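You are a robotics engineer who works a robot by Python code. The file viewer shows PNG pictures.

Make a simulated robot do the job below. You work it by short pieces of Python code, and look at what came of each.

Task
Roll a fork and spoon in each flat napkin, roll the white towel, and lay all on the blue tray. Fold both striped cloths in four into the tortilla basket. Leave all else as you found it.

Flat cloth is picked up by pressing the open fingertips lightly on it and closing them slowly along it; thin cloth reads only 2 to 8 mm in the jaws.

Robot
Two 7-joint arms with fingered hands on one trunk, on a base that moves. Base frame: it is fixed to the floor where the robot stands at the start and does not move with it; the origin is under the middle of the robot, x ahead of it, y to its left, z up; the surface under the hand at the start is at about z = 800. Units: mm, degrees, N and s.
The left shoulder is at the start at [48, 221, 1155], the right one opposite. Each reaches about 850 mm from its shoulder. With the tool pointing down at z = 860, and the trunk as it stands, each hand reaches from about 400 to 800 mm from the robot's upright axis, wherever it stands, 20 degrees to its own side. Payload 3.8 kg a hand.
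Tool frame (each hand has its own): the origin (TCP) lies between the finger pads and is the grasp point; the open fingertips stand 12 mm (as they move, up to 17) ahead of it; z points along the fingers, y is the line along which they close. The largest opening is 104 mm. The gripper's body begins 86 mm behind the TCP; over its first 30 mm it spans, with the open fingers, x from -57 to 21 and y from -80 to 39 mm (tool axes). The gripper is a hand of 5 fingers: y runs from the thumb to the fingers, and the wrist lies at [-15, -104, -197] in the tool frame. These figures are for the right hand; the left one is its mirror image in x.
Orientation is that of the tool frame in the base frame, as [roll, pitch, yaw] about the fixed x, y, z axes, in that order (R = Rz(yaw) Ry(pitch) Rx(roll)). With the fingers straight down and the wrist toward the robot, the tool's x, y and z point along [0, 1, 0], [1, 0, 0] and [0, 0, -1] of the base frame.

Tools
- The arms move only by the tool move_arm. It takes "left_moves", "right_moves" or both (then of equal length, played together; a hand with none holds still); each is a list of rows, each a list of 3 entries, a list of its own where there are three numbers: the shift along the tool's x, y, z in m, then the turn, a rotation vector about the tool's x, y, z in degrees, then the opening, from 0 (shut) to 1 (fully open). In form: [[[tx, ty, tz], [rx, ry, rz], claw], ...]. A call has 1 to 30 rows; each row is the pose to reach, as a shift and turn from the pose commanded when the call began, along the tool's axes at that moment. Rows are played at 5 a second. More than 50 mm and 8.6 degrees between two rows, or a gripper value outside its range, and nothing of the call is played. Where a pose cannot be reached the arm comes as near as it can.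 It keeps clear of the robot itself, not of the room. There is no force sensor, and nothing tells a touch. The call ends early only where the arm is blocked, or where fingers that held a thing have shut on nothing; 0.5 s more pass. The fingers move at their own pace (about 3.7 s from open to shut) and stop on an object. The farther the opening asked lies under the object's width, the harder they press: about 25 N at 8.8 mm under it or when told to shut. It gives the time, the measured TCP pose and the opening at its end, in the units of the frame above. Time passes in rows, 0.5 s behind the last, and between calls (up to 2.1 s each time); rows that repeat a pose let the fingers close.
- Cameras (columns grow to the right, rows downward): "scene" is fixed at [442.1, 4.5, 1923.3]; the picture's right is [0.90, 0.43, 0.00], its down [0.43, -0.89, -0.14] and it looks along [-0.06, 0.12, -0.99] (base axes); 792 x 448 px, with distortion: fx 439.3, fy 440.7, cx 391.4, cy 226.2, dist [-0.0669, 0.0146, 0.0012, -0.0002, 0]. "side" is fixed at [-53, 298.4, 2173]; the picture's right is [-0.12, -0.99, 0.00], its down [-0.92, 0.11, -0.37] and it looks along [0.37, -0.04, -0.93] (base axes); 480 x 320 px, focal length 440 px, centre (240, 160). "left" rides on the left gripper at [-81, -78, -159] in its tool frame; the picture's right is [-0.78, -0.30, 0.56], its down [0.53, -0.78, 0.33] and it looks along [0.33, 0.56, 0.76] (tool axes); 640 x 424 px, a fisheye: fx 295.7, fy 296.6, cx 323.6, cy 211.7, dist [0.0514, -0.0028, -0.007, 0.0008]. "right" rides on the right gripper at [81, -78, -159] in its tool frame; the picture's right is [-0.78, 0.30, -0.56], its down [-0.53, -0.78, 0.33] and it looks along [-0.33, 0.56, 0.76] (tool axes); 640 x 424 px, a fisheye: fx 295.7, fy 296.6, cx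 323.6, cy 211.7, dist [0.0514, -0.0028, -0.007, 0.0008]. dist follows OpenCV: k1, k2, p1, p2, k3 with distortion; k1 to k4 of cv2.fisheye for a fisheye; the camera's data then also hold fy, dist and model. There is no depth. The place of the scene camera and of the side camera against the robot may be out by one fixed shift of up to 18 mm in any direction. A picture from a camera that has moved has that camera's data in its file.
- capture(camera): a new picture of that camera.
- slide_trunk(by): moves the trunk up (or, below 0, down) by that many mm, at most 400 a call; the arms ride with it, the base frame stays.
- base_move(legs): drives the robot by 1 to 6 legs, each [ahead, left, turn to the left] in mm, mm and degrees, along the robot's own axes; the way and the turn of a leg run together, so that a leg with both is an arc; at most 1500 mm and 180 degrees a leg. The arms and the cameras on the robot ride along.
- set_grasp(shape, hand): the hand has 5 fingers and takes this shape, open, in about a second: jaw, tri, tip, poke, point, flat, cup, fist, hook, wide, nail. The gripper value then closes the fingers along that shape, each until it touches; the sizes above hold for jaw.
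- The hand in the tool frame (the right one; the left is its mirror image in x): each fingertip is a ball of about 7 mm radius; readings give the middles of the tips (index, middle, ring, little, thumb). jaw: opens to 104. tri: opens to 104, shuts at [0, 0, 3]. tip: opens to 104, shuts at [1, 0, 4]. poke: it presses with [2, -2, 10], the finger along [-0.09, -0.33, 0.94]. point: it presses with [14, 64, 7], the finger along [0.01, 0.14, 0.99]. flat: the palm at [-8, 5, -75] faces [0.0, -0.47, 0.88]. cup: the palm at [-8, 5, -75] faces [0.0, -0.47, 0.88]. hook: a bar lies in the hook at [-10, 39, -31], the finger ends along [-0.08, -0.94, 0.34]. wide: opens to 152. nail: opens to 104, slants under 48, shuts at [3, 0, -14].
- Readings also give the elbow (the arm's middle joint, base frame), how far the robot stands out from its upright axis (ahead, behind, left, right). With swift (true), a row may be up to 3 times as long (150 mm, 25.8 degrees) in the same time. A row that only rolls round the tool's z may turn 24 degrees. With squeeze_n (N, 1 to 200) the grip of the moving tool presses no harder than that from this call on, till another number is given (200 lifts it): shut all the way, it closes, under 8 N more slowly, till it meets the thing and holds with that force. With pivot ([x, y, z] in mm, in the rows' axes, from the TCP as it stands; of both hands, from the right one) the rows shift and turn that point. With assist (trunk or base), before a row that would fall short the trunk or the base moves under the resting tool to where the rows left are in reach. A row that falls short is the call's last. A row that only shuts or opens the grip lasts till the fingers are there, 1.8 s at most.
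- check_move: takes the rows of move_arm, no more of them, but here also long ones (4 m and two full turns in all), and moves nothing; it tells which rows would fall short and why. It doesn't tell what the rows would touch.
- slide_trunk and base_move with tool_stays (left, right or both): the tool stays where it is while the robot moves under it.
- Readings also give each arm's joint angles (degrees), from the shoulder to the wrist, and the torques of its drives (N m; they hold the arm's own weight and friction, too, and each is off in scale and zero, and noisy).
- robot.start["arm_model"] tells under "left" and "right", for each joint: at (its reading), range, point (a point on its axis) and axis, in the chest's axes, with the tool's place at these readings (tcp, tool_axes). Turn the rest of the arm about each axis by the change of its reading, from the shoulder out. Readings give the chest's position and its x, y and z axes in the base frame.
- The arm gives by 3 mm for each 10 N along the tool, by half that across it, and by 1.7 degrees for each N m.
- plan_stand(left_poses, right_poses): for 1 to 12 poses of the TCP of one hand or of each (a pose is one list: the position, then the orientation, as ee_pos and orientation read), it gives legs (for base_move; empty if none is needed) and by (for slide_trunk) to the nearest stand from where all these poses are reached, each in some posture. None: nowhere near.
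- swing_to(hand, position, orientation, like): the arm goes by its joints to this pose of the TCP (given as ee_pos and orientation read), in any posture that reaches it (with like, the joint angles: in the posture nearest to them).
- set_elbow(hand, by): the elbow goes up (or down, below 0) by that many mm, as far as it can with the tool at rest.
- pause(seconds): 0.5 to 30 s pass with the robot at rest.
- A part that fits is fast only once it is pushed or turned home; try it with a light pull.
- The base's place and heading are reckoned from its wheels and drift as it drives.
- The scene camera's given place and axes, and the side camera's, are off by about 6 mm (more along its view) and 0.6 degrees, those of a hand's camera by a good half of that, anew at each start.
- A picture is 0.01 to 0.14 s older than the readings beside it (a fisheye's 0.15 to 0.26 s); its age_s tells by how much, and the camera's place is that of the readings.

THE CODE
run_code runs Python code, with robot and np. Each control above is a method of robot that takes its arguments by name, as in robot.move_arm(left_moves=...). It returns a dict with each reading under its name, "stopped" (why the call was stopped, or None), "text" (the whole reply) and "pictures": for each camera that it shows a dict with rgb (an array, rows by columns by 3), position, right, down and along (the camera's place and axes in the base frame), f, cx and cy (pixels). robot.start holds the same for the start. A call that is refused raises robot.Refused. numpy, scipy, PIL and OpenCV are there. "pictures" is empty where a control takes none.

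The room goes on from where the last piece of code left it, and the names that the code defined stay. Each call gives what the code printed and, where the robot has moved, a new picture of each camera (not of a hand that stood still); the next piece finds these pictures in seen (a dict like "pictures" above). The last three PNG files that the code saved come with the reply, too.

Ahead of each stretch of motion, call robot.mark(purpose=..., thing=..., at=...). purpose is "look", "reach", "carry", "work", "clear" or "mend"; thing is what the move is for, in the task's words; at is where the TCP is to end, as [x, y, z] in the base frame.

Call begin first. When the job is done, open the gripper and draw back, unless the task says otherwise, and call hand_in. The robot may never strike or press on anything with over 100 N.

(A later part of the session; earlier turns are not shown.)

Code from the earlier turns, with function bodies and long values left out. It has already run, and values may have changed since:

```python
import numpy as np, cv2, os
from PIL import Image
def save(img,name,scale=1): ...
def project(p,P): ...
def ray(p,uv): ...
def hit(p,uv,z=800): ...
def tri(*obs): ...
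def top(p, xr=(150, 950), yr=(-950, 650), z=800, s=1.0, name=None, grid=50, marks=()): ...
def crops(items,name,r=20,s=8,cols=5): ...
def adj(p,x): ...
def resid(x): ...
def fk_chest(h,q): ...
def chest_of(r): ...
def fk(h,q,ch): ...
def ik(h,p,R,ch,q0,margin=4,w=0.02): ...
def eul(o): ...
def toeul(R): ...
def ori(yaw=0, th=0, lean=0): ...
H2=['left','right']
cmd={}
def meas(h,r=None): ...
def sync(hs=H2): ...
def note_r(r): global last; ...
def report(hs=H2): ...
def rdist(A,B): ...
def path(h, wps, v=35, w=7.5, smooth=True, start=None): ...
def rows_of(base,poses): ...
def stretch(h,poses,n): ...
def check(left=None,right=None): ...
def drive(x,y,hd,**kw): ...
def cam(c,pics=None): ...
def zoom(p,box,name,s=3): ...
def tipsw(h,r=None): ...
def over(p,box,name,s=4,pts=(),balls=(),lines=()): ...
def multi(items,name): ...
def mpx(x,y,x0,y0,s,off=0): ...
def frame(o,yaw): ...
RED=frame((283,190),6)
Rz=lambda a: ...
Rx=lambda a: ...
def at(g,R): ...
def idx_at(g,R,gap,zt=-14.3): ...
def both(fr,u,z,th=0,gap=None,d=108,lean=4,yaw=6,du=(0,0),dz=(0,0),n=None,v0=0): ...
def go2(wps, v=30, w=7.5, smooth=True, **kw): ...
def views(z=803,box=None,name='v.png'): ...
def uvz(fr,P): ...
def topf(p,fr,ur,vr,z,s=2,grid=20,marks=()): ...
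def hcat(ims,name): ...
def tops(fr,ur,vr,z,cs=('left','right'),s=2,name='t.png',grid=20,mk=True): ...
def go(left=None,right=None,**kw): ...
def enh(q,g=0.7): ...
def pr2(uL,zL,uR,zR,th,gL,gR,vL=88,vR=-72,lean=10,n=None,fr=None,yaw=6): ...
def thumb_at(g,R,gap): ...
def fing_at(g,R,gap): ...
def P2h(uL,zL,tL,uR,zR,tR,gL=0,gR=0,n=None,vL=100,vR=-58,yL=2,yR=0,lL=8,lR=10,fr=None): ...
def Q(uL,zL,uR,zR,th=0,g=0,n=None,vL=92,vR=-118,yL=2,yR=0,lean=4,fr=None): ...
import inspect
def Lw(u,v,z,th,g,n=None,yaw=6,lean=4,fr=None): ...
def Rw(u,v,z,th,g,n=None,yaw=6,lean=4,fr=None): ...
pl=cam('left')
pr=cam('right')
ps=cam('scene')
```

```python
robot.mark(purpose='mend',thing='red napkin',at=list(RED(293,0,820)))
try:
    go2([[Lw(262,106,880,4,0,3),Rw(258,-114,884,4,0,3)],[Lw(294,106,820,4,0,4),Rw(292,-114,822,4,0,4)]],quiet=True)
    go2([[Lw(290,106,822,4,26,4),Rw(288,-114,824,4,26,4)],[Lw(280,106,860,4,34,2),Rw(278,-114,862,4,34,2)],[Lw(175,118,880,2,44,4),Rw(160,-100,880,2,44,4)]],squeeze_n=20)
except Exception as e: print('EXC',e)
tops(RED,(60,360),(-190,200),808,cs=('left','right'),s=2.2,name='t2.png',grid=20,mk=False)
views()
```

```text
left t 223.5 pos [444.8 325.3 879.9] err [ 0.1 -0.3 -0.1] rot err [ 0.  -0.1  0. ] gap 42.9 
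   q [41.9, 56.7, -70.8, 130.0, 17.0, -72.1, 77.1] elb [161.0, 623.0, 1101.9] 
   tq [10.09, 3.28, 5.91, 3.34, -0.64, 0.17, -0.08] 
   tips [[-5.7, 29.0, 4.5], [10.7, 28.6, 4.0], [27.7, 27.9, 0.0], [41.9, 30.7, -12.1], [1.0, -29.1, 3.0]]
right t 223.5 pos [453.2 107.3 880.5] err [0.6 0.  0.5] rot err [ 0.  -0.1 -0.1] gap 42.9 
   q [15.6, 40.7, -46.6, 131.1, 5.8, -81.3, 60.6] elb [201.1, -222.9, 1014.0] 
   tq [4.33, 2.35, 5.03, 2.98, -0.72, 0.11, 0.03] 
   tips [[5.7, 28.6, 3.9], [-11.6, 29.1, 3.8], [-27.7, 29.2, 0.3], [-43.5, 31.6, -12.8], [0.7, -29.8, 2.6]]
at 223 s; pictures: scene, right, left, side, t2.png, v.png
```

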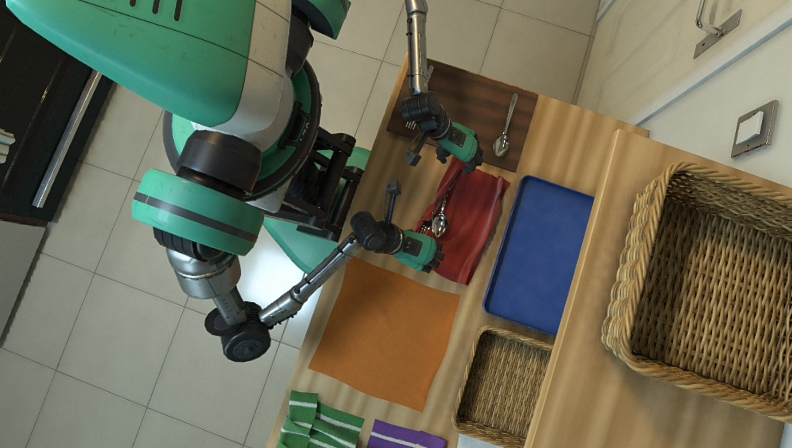

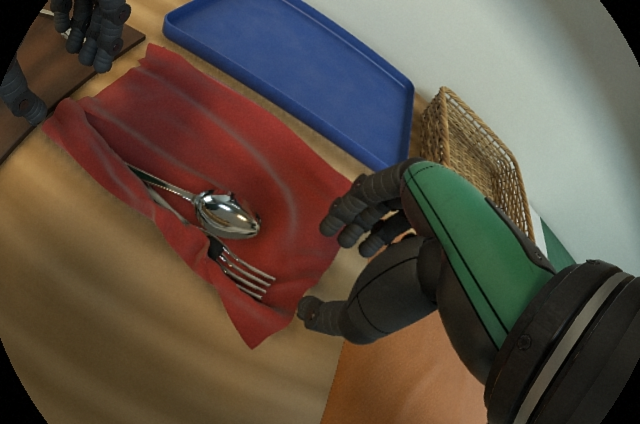

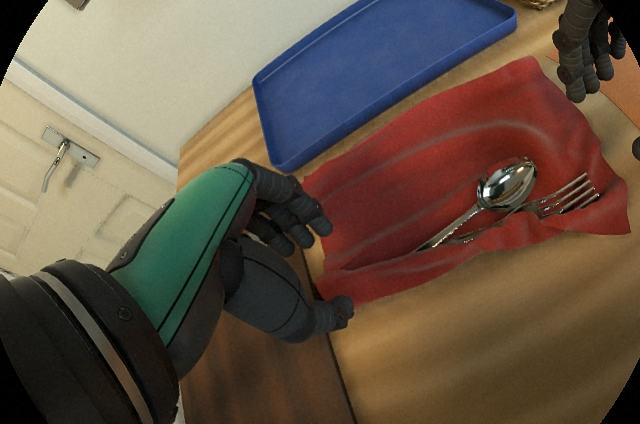

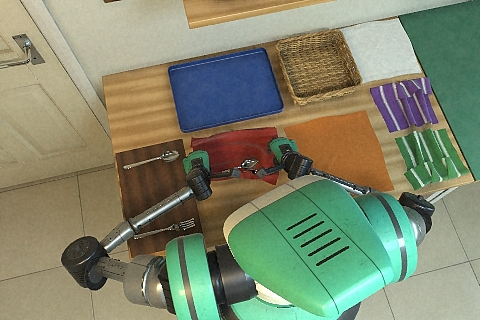

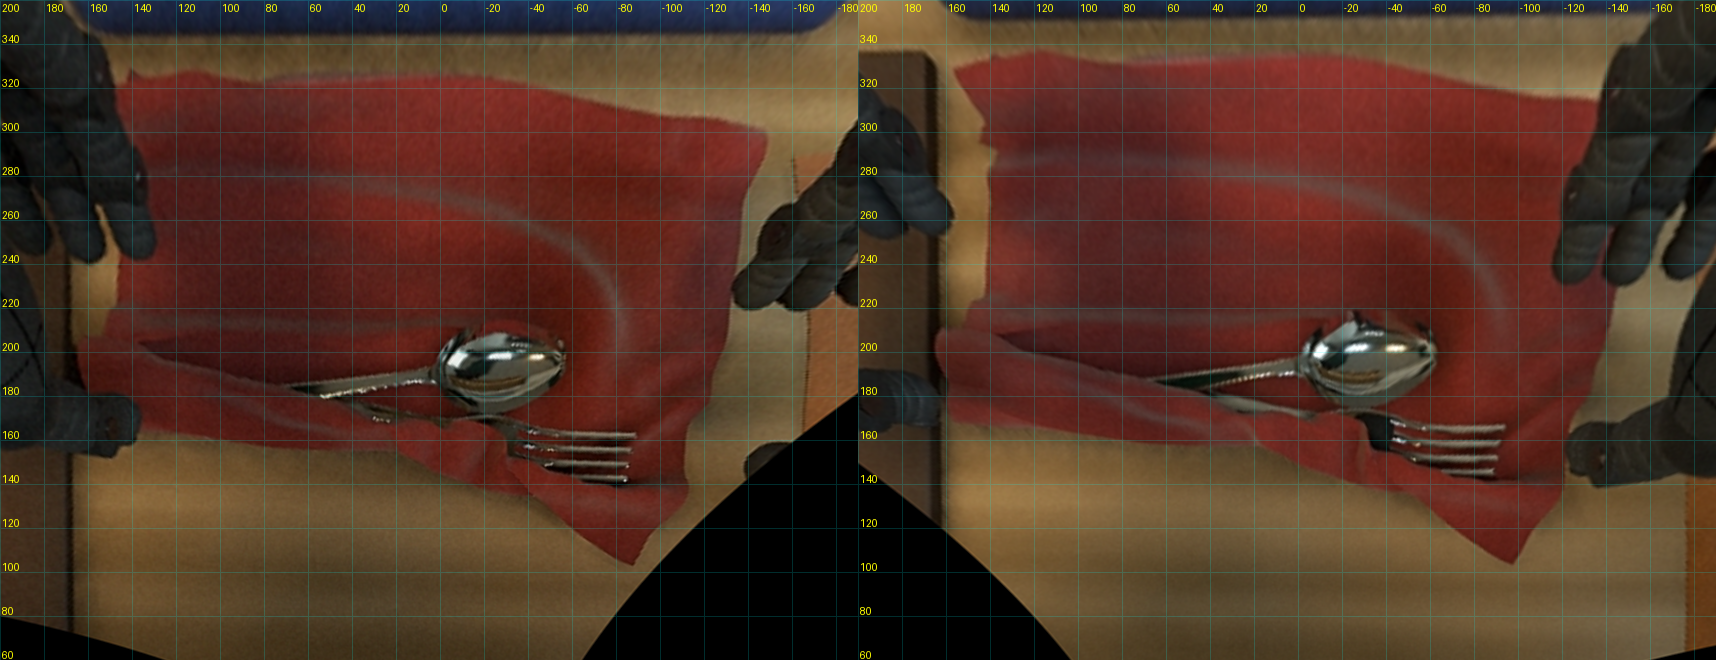

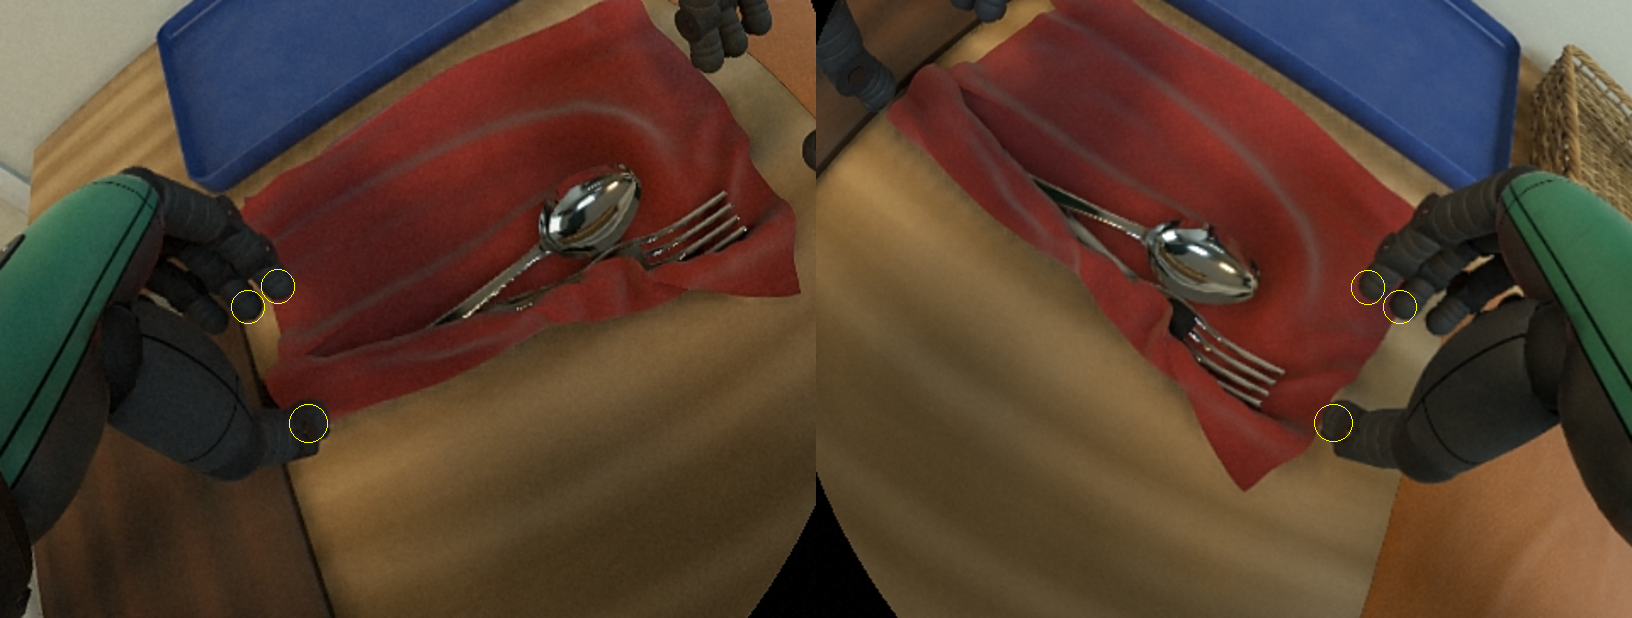

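```python
pl=cam('left'); pr=cam('right')
def enh2(p,box,s,gain=1.6):
    x0,y0,x1,y1=box; a=p['rgb'][y0:y1,x0:x1].astype(np.float32)
    a=cv2.resize(a,None,fx=s,fy=s,interpolation=cv2.INTER_CUBIC)
    lab=cv2.cvtColor(np.clip(a,0,255).astype(np.uint8),cv2.COLOR_RGB2LAB)
    lab[...,0]=cv2.createCLAHE(3.0,(3,3)).apply(lab[...,0])
    return Image.fromarray(cv2.cvtColor(lab,cv2.COLOR_LAB2RGB))
enh2(pl,(300,170,640,330),4.6).save('z.png')
enh2(pr,(20,70,300,360),3.6).save('z2.png')
```

```text
at 223 s; pictures: z.png, z2.png
```

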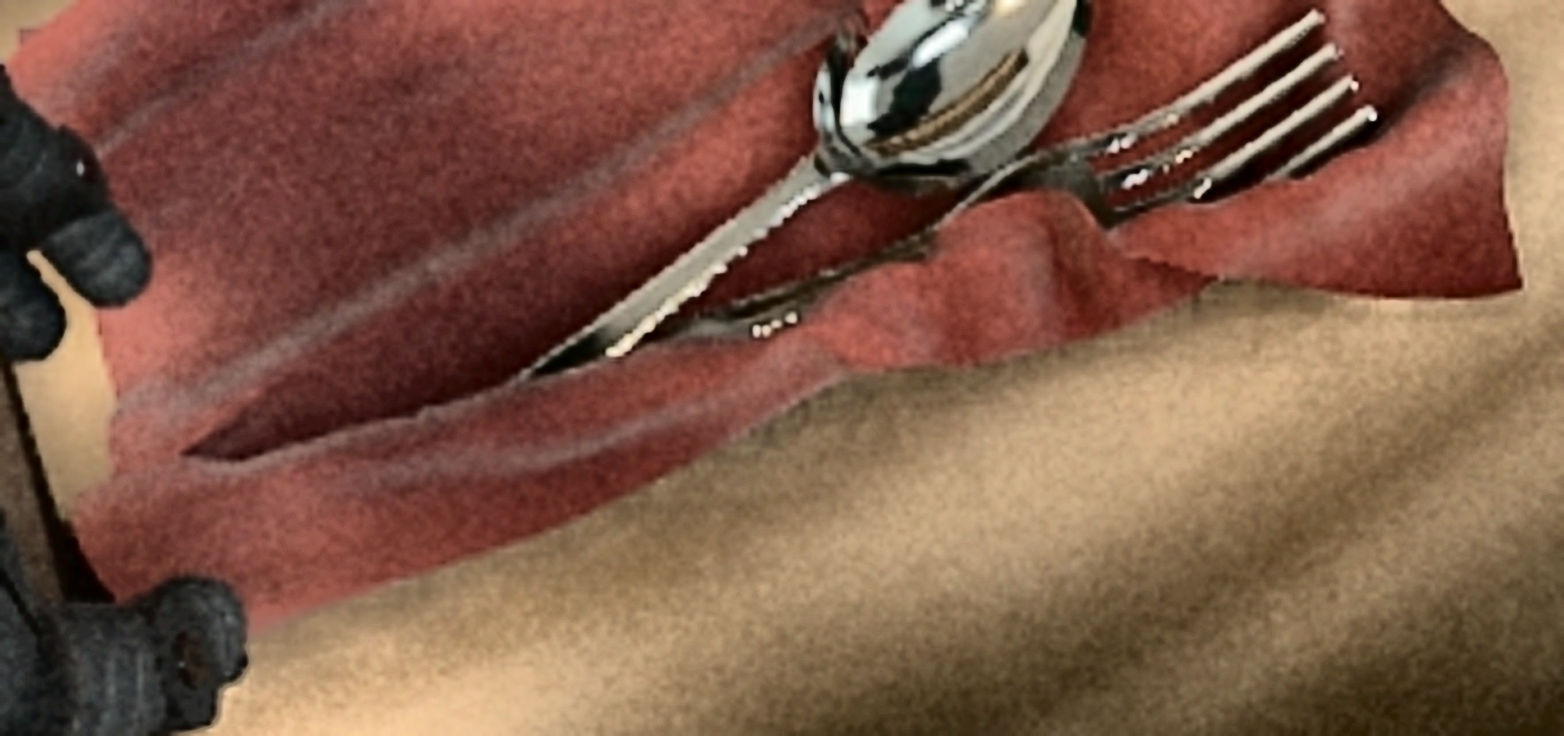

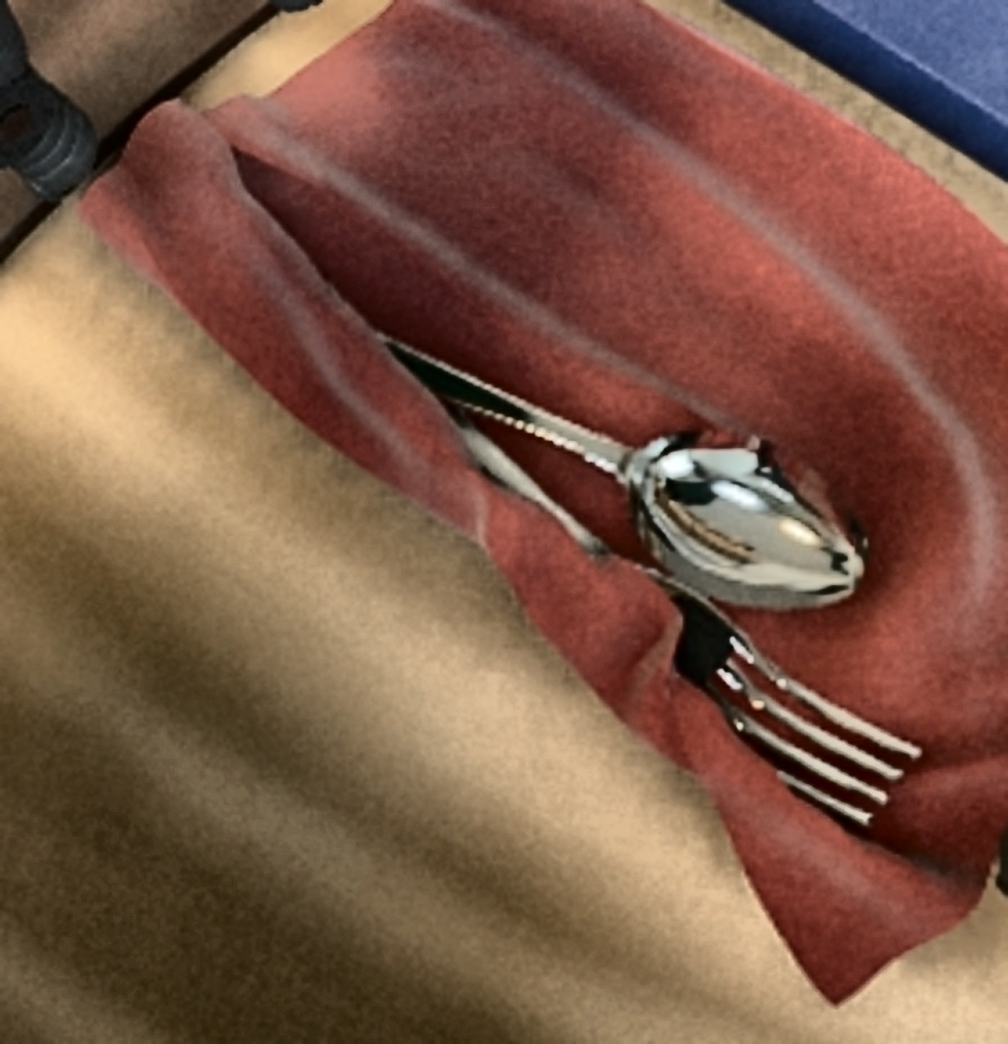

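```python
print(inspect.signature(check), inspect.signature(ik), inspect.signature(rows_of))
def chk(h,wps):
    P=path(h,wps,v=200,w=40,smooth=False)
    r=robot.check_move(**{h+'_moves':rows_of(h,P)}); return r['text'][:400]
for u in (60,40,20):
    print(u,chk('left',[Lw(u,125,812,2,30)]),'\n  ',chk('right',[Rw(u,-120,812,2,30)]))
```

```text
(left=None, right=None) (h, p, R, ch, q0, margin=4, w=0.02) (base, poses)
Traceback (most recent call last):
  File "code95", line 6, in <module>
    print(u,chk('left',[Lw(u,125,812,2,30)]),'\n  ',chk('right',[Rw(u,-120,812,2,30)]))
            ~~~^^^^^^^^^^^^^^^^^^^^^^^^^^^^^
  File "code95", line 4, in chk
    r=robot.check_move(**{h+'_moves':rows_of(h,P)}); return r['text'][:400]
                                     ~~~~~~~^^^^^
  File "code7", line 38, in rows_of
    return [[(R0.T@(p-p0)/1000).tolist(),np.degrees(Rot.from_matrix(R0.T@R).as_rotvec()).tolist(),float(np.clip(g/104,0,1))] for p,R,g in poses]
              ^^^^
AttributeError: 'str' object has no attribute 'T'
at 223 s; pictures: none, as the robot has not moved
```

```python
def chk(h,wps):
    P=path(h,wps,v=200,w=40,smooth=False)
    r=robot.check_move(**{h+'_moves':rows_of(cmd[h],P)}); return r['text'][:400]
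for u in (60,40,20):
    print(u,chk('left',[Lw(u,125,812,2,30)]),'\n  ',chk('right',[Rw(u,-120,812,2,30)]))
for h in H2: print([(j['range']) for j in robot.start['arm_model'][h]['joints']] if 'joints' in robot.start['arm_model'][h] else robot.start['arm_model'][h].keys())
```

```text
60 every row is in reach
left fingertips at the last pose, as now bent (base frame): [[359.0, 317.0, 810.0], [358.0, 334.0, 808.0], [356.0, 350.0, 811.0], [356.0, 366.0, 822.0], [301.0, 318.0, 808.0]] 
   every row is in reach
right fingertips at the last pose, as now bent (base frame): [[384.0, 86.0, 810.0], [385.0, 70.0, 809.0], [387.0, 52.0, 812.0], [390.0, 37.0, 823.0], [326.0, 74.0, 809.0]]
40 every row is in reach
left fingertips at the last pose, as now bent (base frame): [[339.0, 315.0, 810.0], [338.0, 332.0, 808.0], [336.0, 348.0, 811.0], [336.0, 364.0, 822.0], [281.0, 316.0, 808.0]] 
   every row is in reach
right fingertips at the last pose, as now bent (base frame): [[364.0, 84.0, 810.0], [366.0, 67.0, 809.0], [367.0, 50.0, 812.0], [371.0, 35.0, 823.0], [306.0, 72.0, 809.0]]
20 every row is in reach
left fingertips at the last pose, as now bent (base frame): [[320.0, 313.0, 810.0], [318.0, 330.0, 808.0], [316.0, 346.0, 811.0], [316.0, 362.0, 822.0], [261.0, 314.0, 808.0]] 
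   every row is in reach
right fingertips at the last pose, as now bent (base frame): [[344.0, 82.0, 810.0], [346.0, 65.0, 809.0], [347.0, 48.0, 812.0], [351.0, 33.0, 823.0], [286.0, 70.0, 809.0]]
dict_keys(['at', 'range', 'point', 'axis', 'slides', 'tcp', 'tool_axes'])
dict_keys(['at', 'range', 'point', 'axis', 'slides', 'tcp', 'tool_axes'])
at 223 s; pictures: scene, side
```

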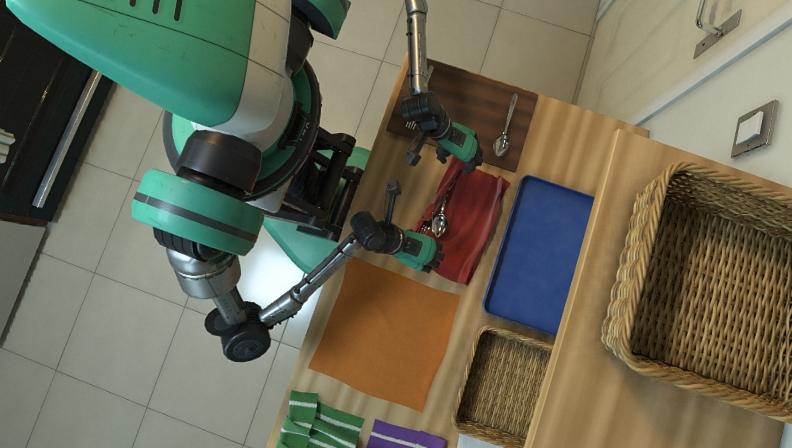

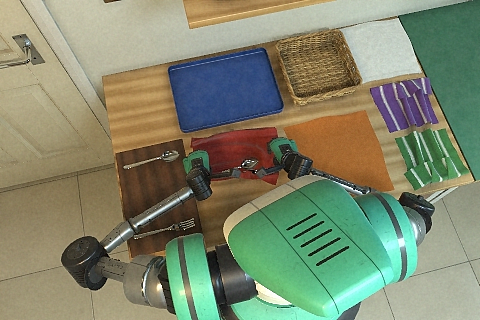

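```python
robot.mark(purpose='mend',thing='red napkin',at=list(RED(100,20,812)))
try:
    go2([[Lw(172,122,845,-4,8,6),Rw(116,-84,845,-4,8,6)],
         [Lw(169,122,814.5,-4,8,3),Rw(111,-82,812.5,-4,8,3)],
         [Lw(135,121,813,-4,8,4),Rw(106,-85,812,-4,8,4)],
         [Lw(100,120,810.3,-4,8,3),Rw(96,-90,812,-4,8,3)]])
except Exception as e: print('EXC',e)
tops(RED,(60,360),(-190,200),806,cs=('left','right'),s=2.2,name='t2.png',grid=20,mk=True)
views()
```

```text
left t 227.3 pos [370.3 319.5 810.5] err [ 0.4 -0.3  0.2] rot err [0.1 0.1 0. ] gap 9.9 
   q [32.7, 58.4, -76.4, 130.9, 9.1, -69.8, 82.4] elb [132.0, 624.1, 1087.9] 
   tq [7.72, 4.06, 4.73, 3.97, -0.63, -0.05, -0.07] 
   tips [[-6.1, 10.5, 4.1], [11.0, 11.4, 3.0], [27.2, 12.2, -0.1], [42.5, 13.3, -13.2], [-0.1, -11.6, 2.7]]
right t 227.3 pos [388.4 110.6 813.1] err [0.5 0.1 1.1] rot err [ 0.1  0.  -0.2] gap 8.0 
   q [7.8, 41.4, -52.5, 129.4, 0.0, -77.9, 65.7] elb [168.0, -228.2, 1006.9] 
   tq [2.4, 3.33, 3.29, 2.83, -0.46, -0.27, -0.05] 
   tips [[5.5, 11.4, 3.6], [-11.3, 10.5, 3.9], [-27.8, 12.1, -0.1], [-42.2, 14.4, -12.5], [-0.4, -12.2, 3.3]]
at 227 s; pictures: scene, right, left, side, t2.png, v.png
```

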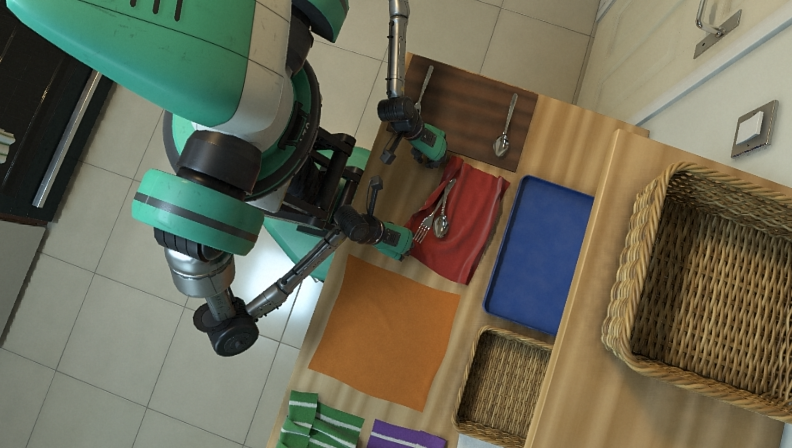

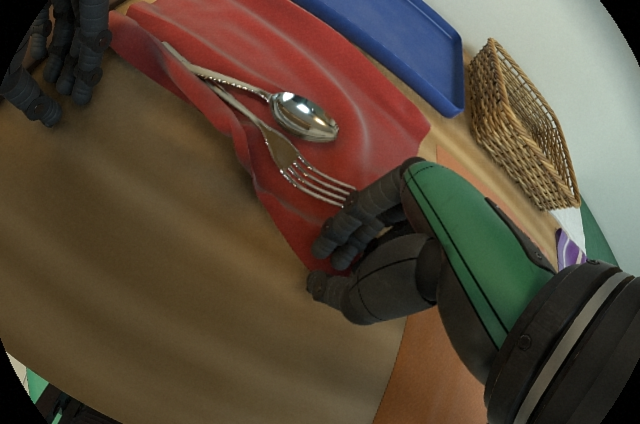

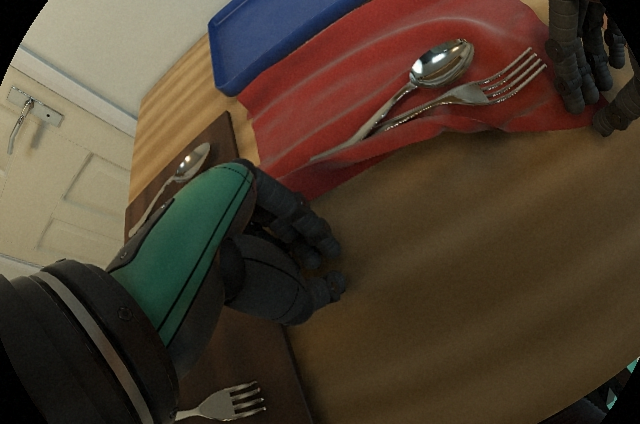

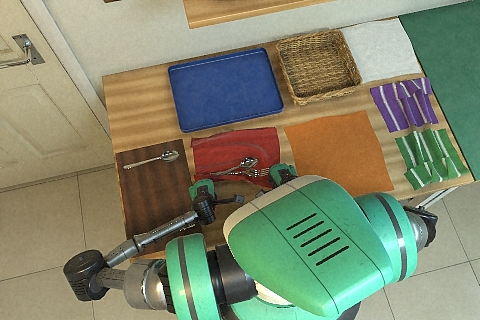

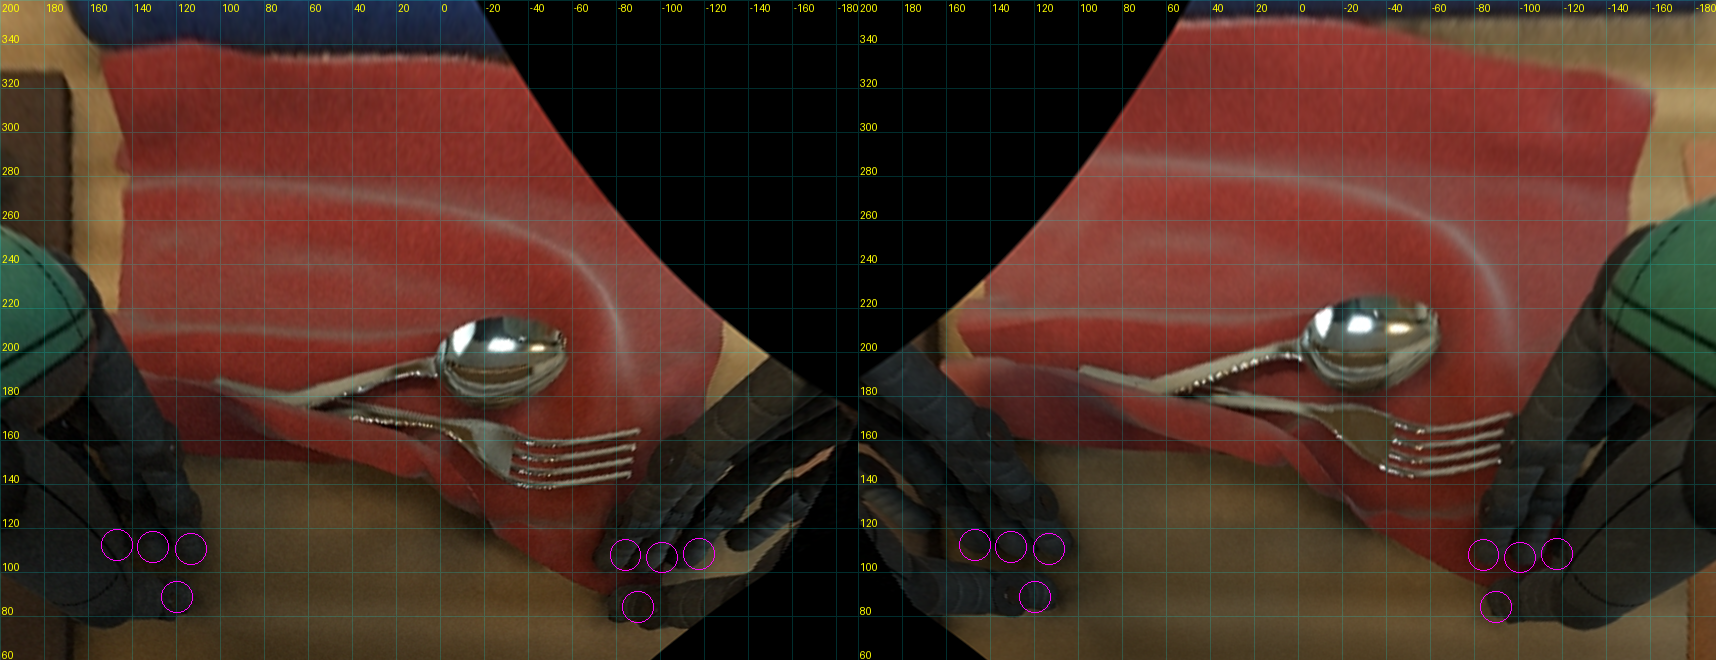

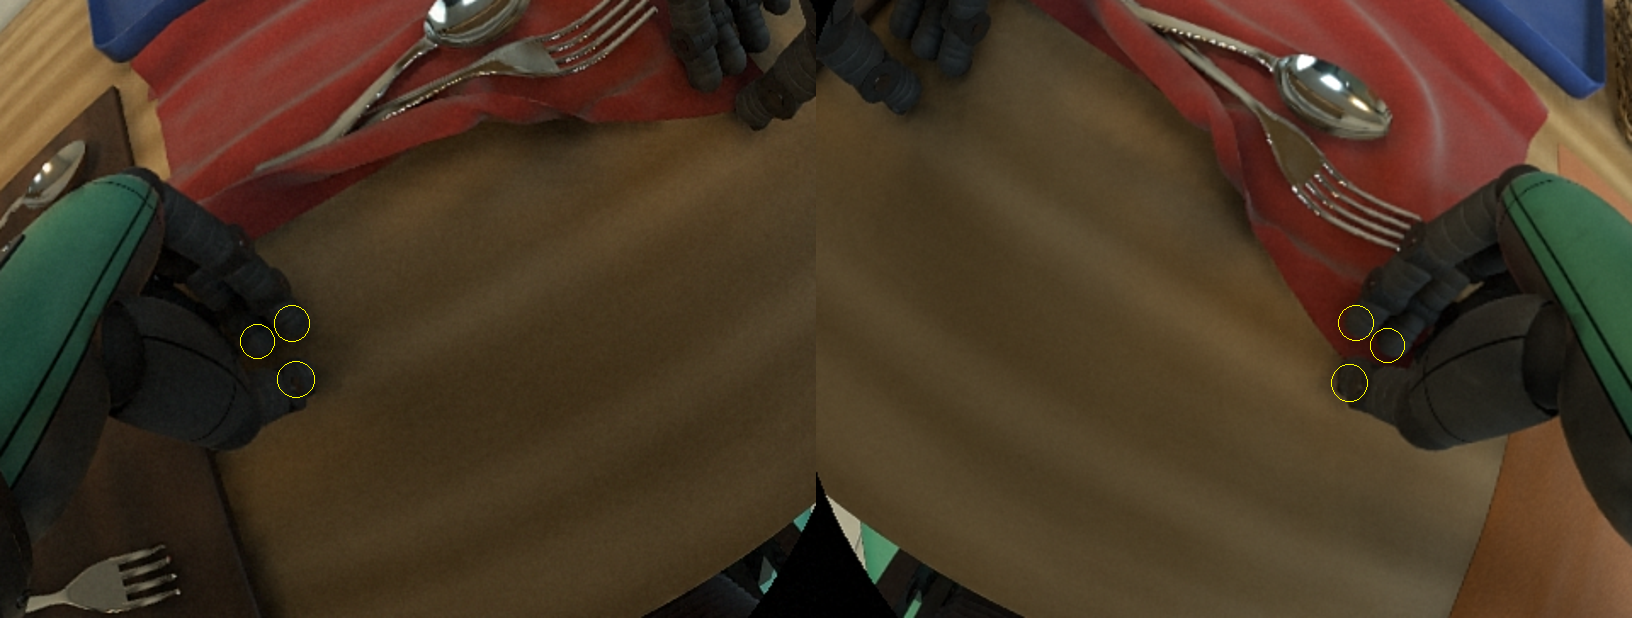

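```python
pl=cam('left'); pr=cam('right'); ps=cam('scene'); pd=cam('side')
enh2(pl,(240,90,560,230),5).save('z.png')
enh2(pr,(80,0,330,240),4).save('z2.png')
hcat([enh2(ps,(400,140,520,290),6),enh2(pd,(180,115,290,195),8)],'z3.png')
```

```text
at 227 s; pictures: z.png, z2.png, z3.png
```

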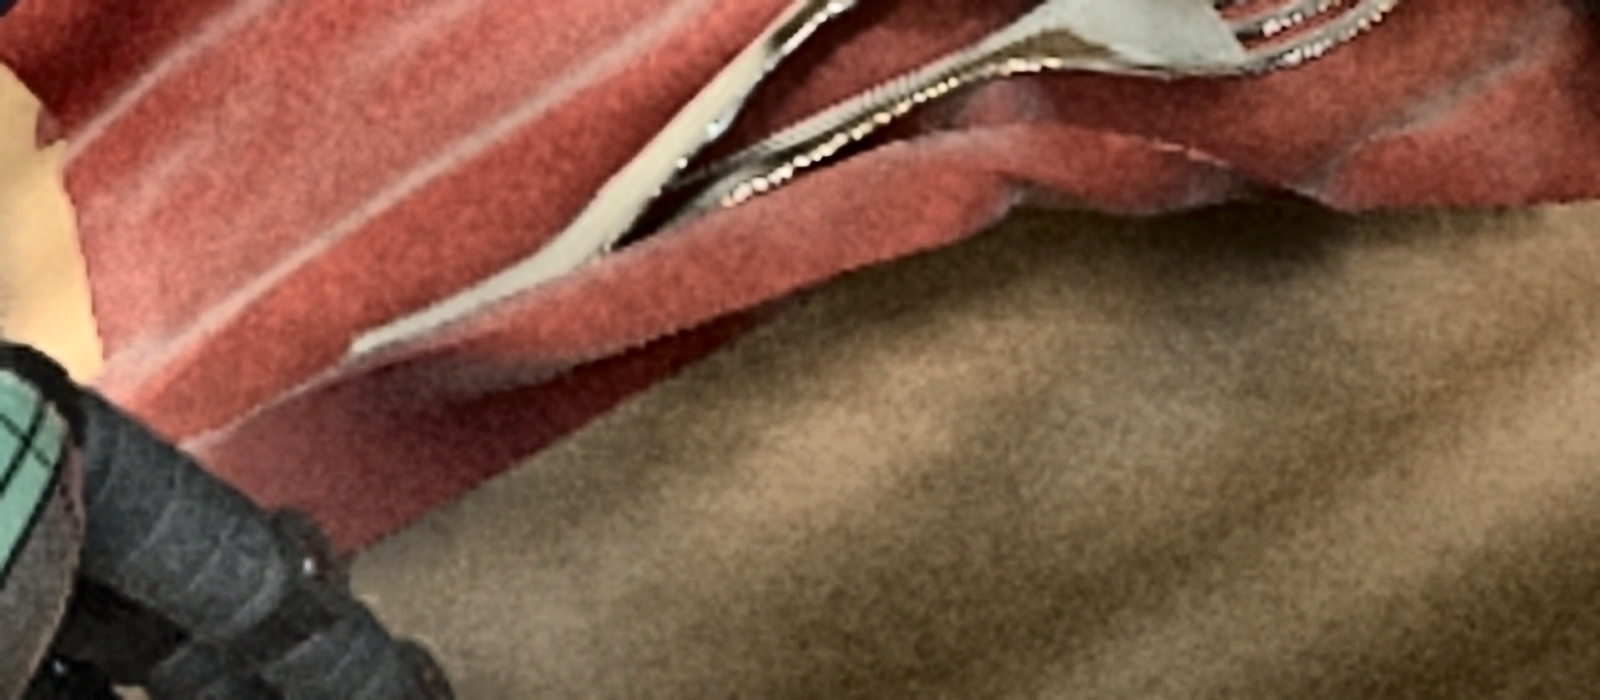

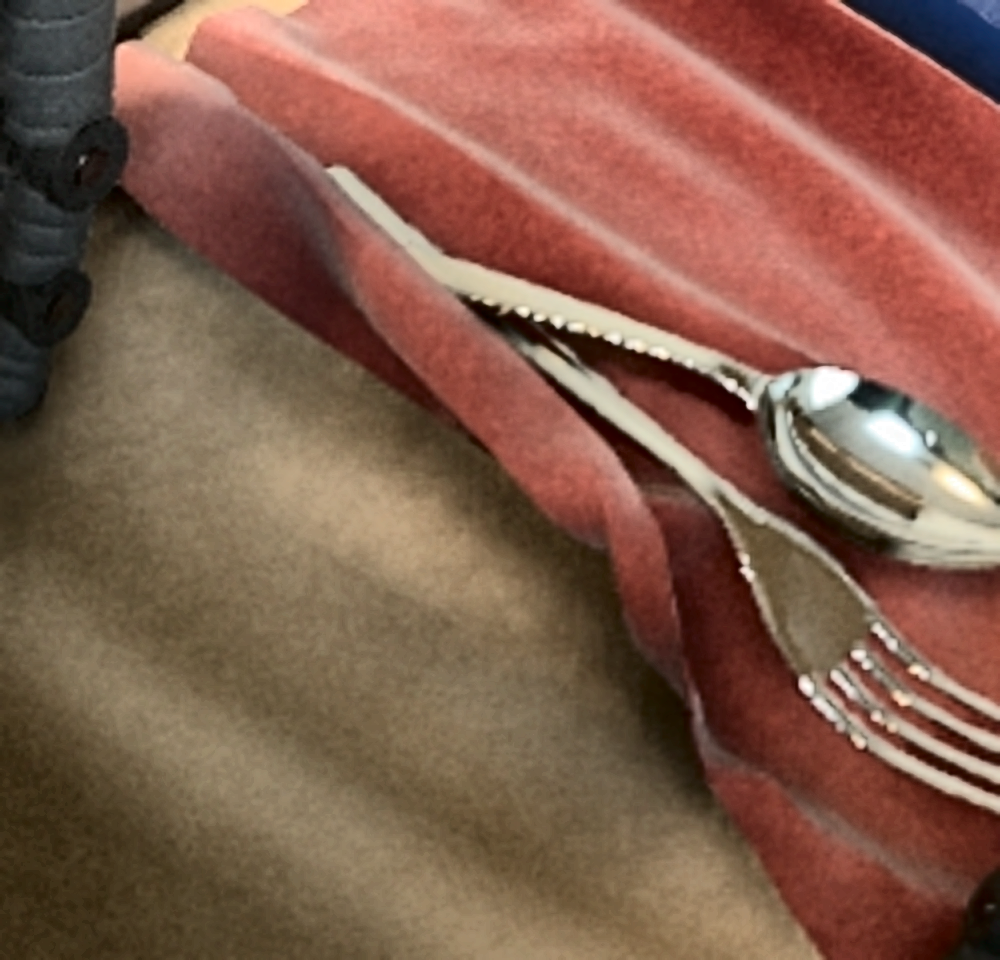

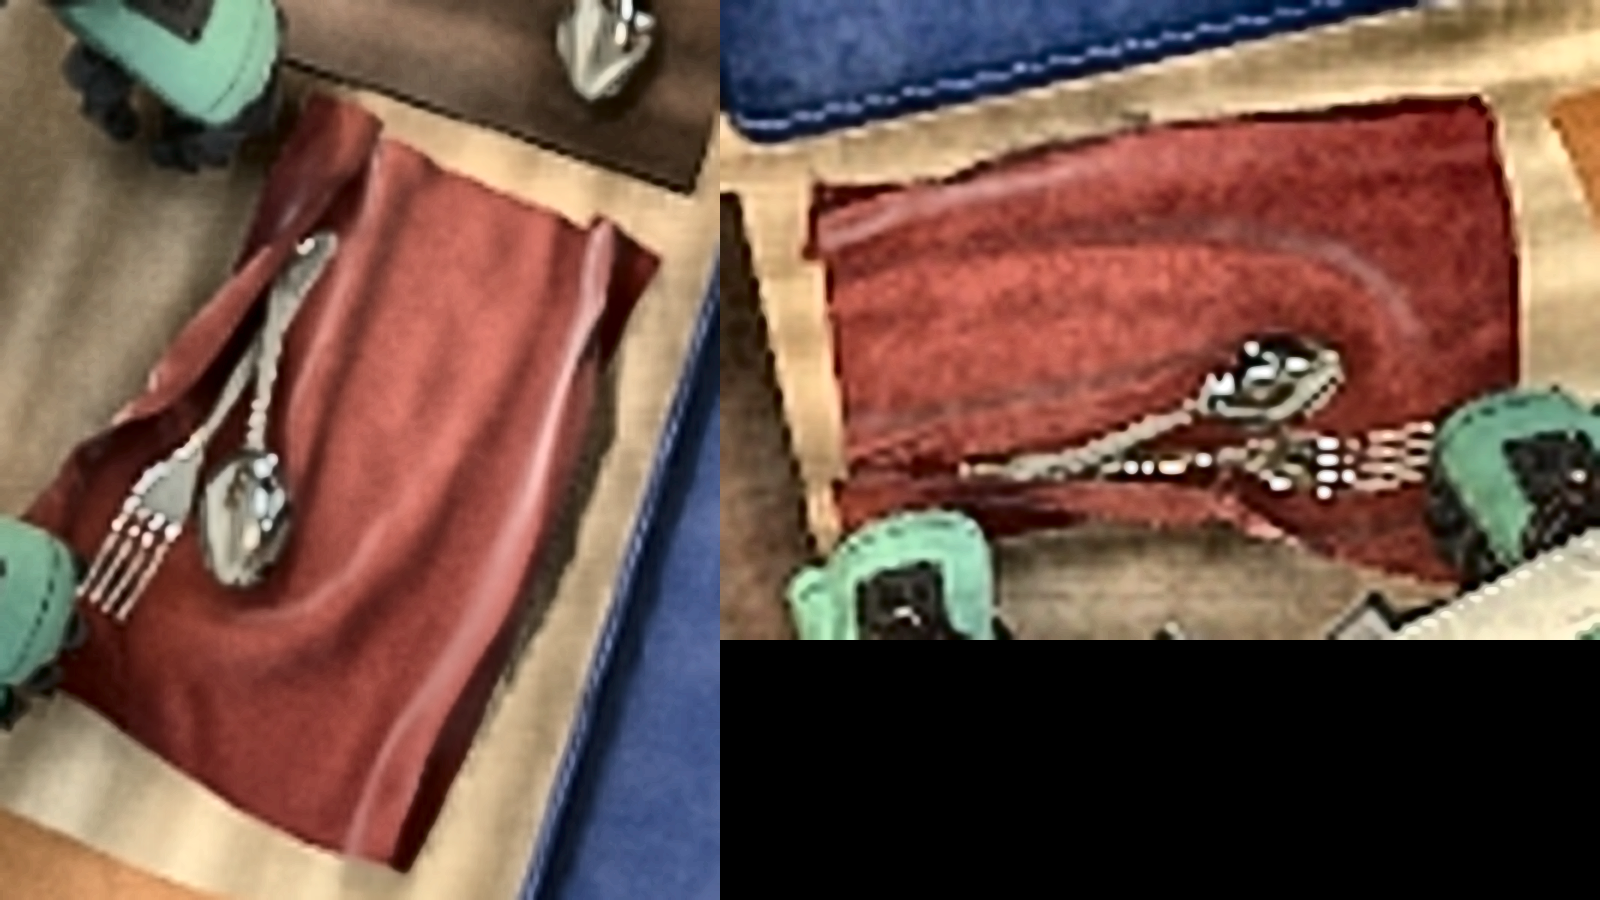

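```python
robot.mark(purpose='mend',thing='red napkin',at=list(RED(28,0,810)))
try:
    go(left=path('left',[Lw(125,126,828,-4,8,2),Lw(152,130,826,-4,8,2),Lw(154,130,809.3,-4,8,3)]),quiet=True)
    go2([[Lw(100,126,809.3,-4,8,5),Rw(80,-100,812,-4,8,5)],[Lw(30,114,809.3,-4,8,6),Rw(30,-124,811.8,-4,8,6)]])
except Exception as e: print('EXC',e)
tops(RED,(0,360),(-190,200),804,cs=('left','right'),s=2,name='t2.png',grid=20,mk=True)
tops(RED,(0,360),(-190,200),804,cs=('scene','side'),s=2,name='t.png',grid=20,mk=True)
```

```text
left t 231.9 pos [302.3 306.6 811.6] err [1.4 0.1 2.3] rot err [ 0.2 -0.3 -0.1] gap 10.3 
   q [24.4, 61.0, -79.9, 139.2, -3.2, -74.4, 87.9] elb [103.1, 629.0, 1086.1] 
   tq [4.1, 4.26, 1.76, 4.07, 0.18, -0.13, -0.07] 
   tips [[-6.1, 11.3, 3.9], [11.3, 11.6, 2.5], [27.2, 12.2, -0.1], [42.5, 13.3, -13.2], [-0.1, -11.6, 2.7]]
right t 231.9 pos [325.3  70.6 813.1] err [-0.5  0.8  1.3] rot err [ 0.1  0.1 -0.2] gap 8.0 
   q [-2.5, 53.8, -53.6, 139.5, -6.7, -74.4, 73.6] elb [135.0, -278.1, 1047.0] 
   tq [1.03, 5.21, 2.27, 2.86, -0.36, -0.31, -0.05] 
   tips [[5.5, 11.4, 3.6], [-11.3, 10.5, 3.9], [-27.8, 12.1, -0.1], [-42.2, 14.4, -12.5], [-0.4, -12.2, 3.3]]
at 232 s; pictures: scene, right, left, side, t2.png, t.png
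```

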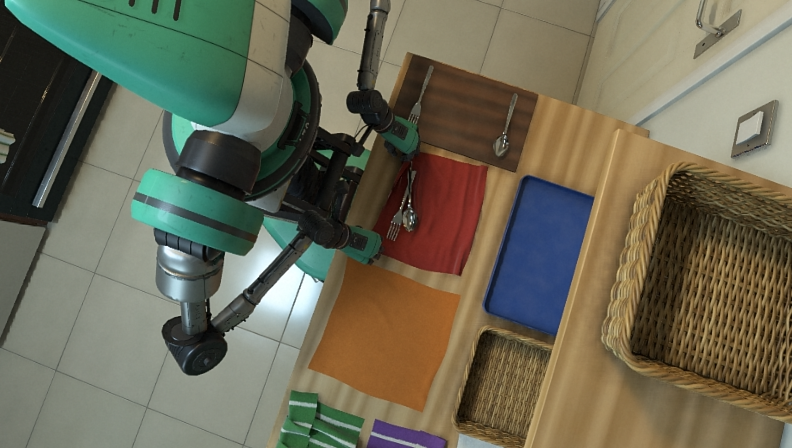

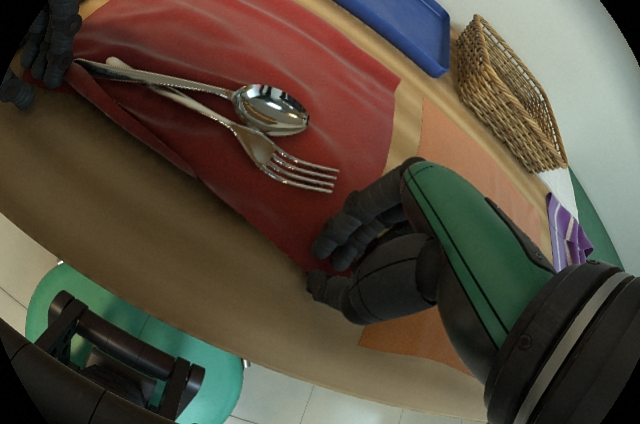

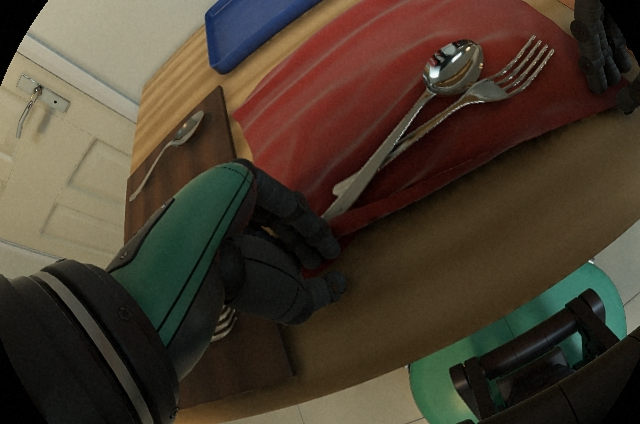

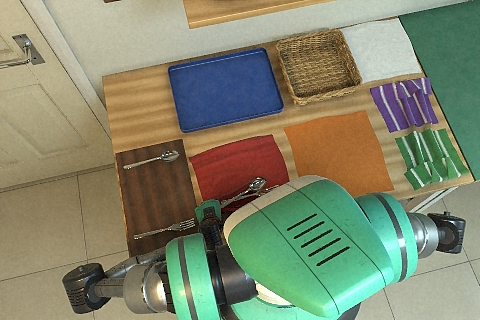

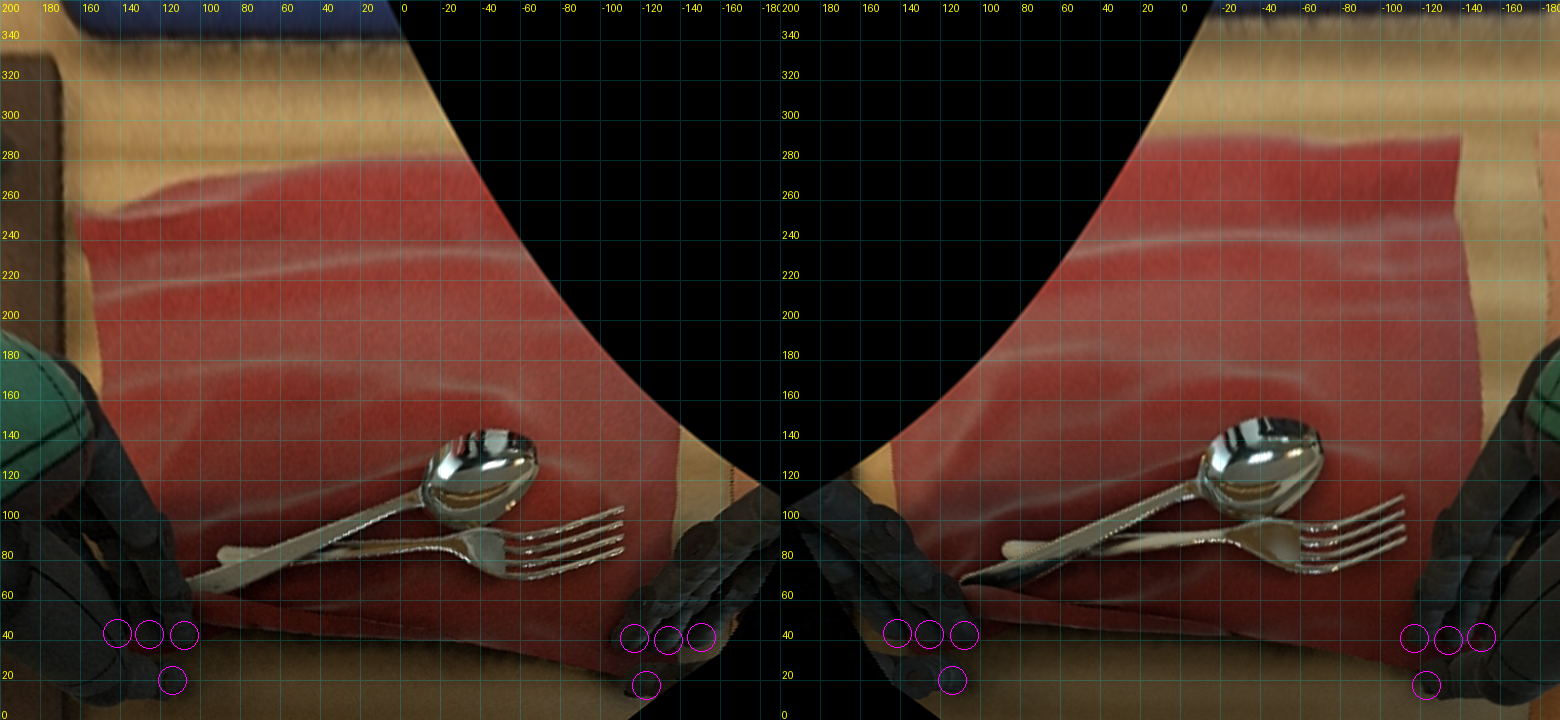

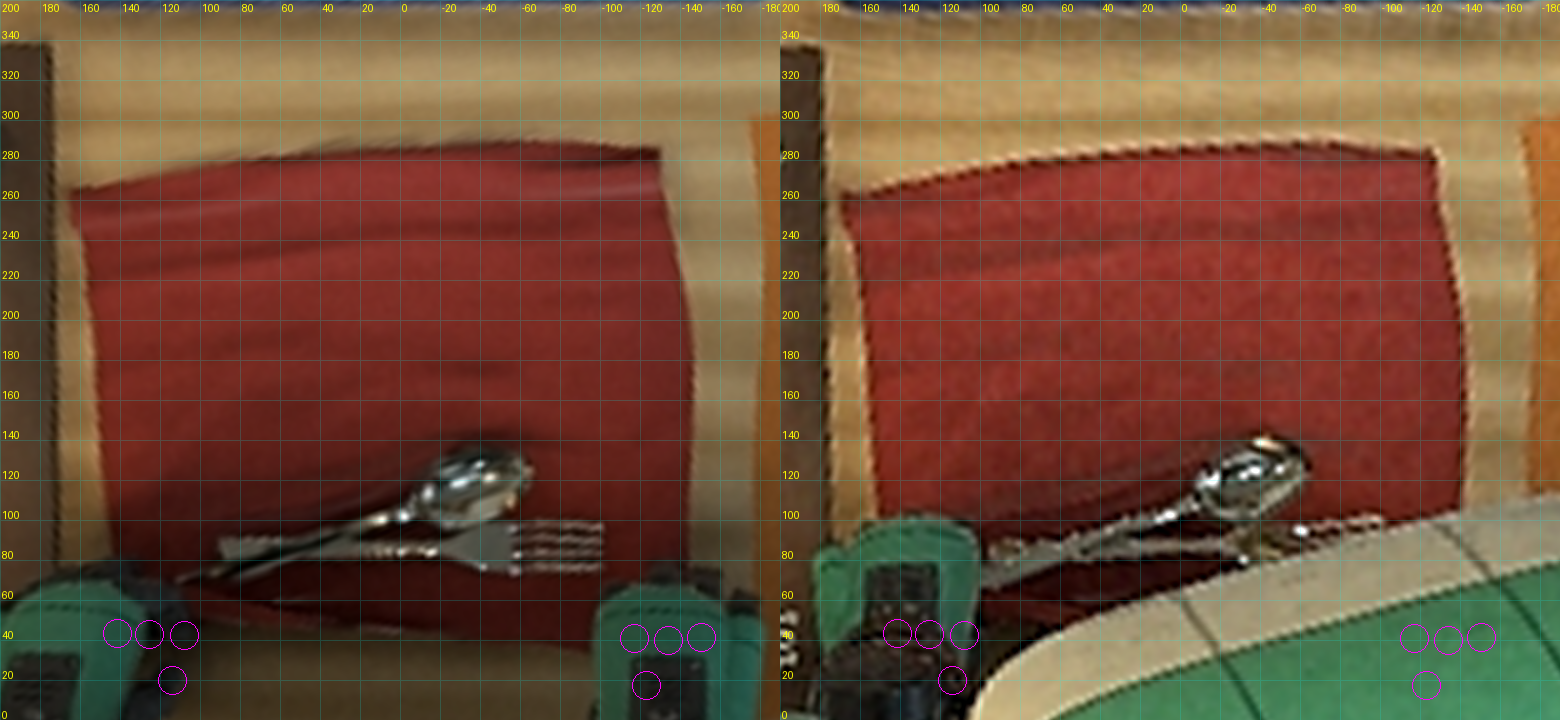

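```python
pl=cam('left'); pr=cam('right'); ps=cam('scene'); pd=cam('side')
enh2(pl,(270,130,560,310),5).save('z.png')
enh2(pr,(0,20,250,230),5).save('z2.png')
```

```text
at 232 s; pictures: z.png, z2.png
```

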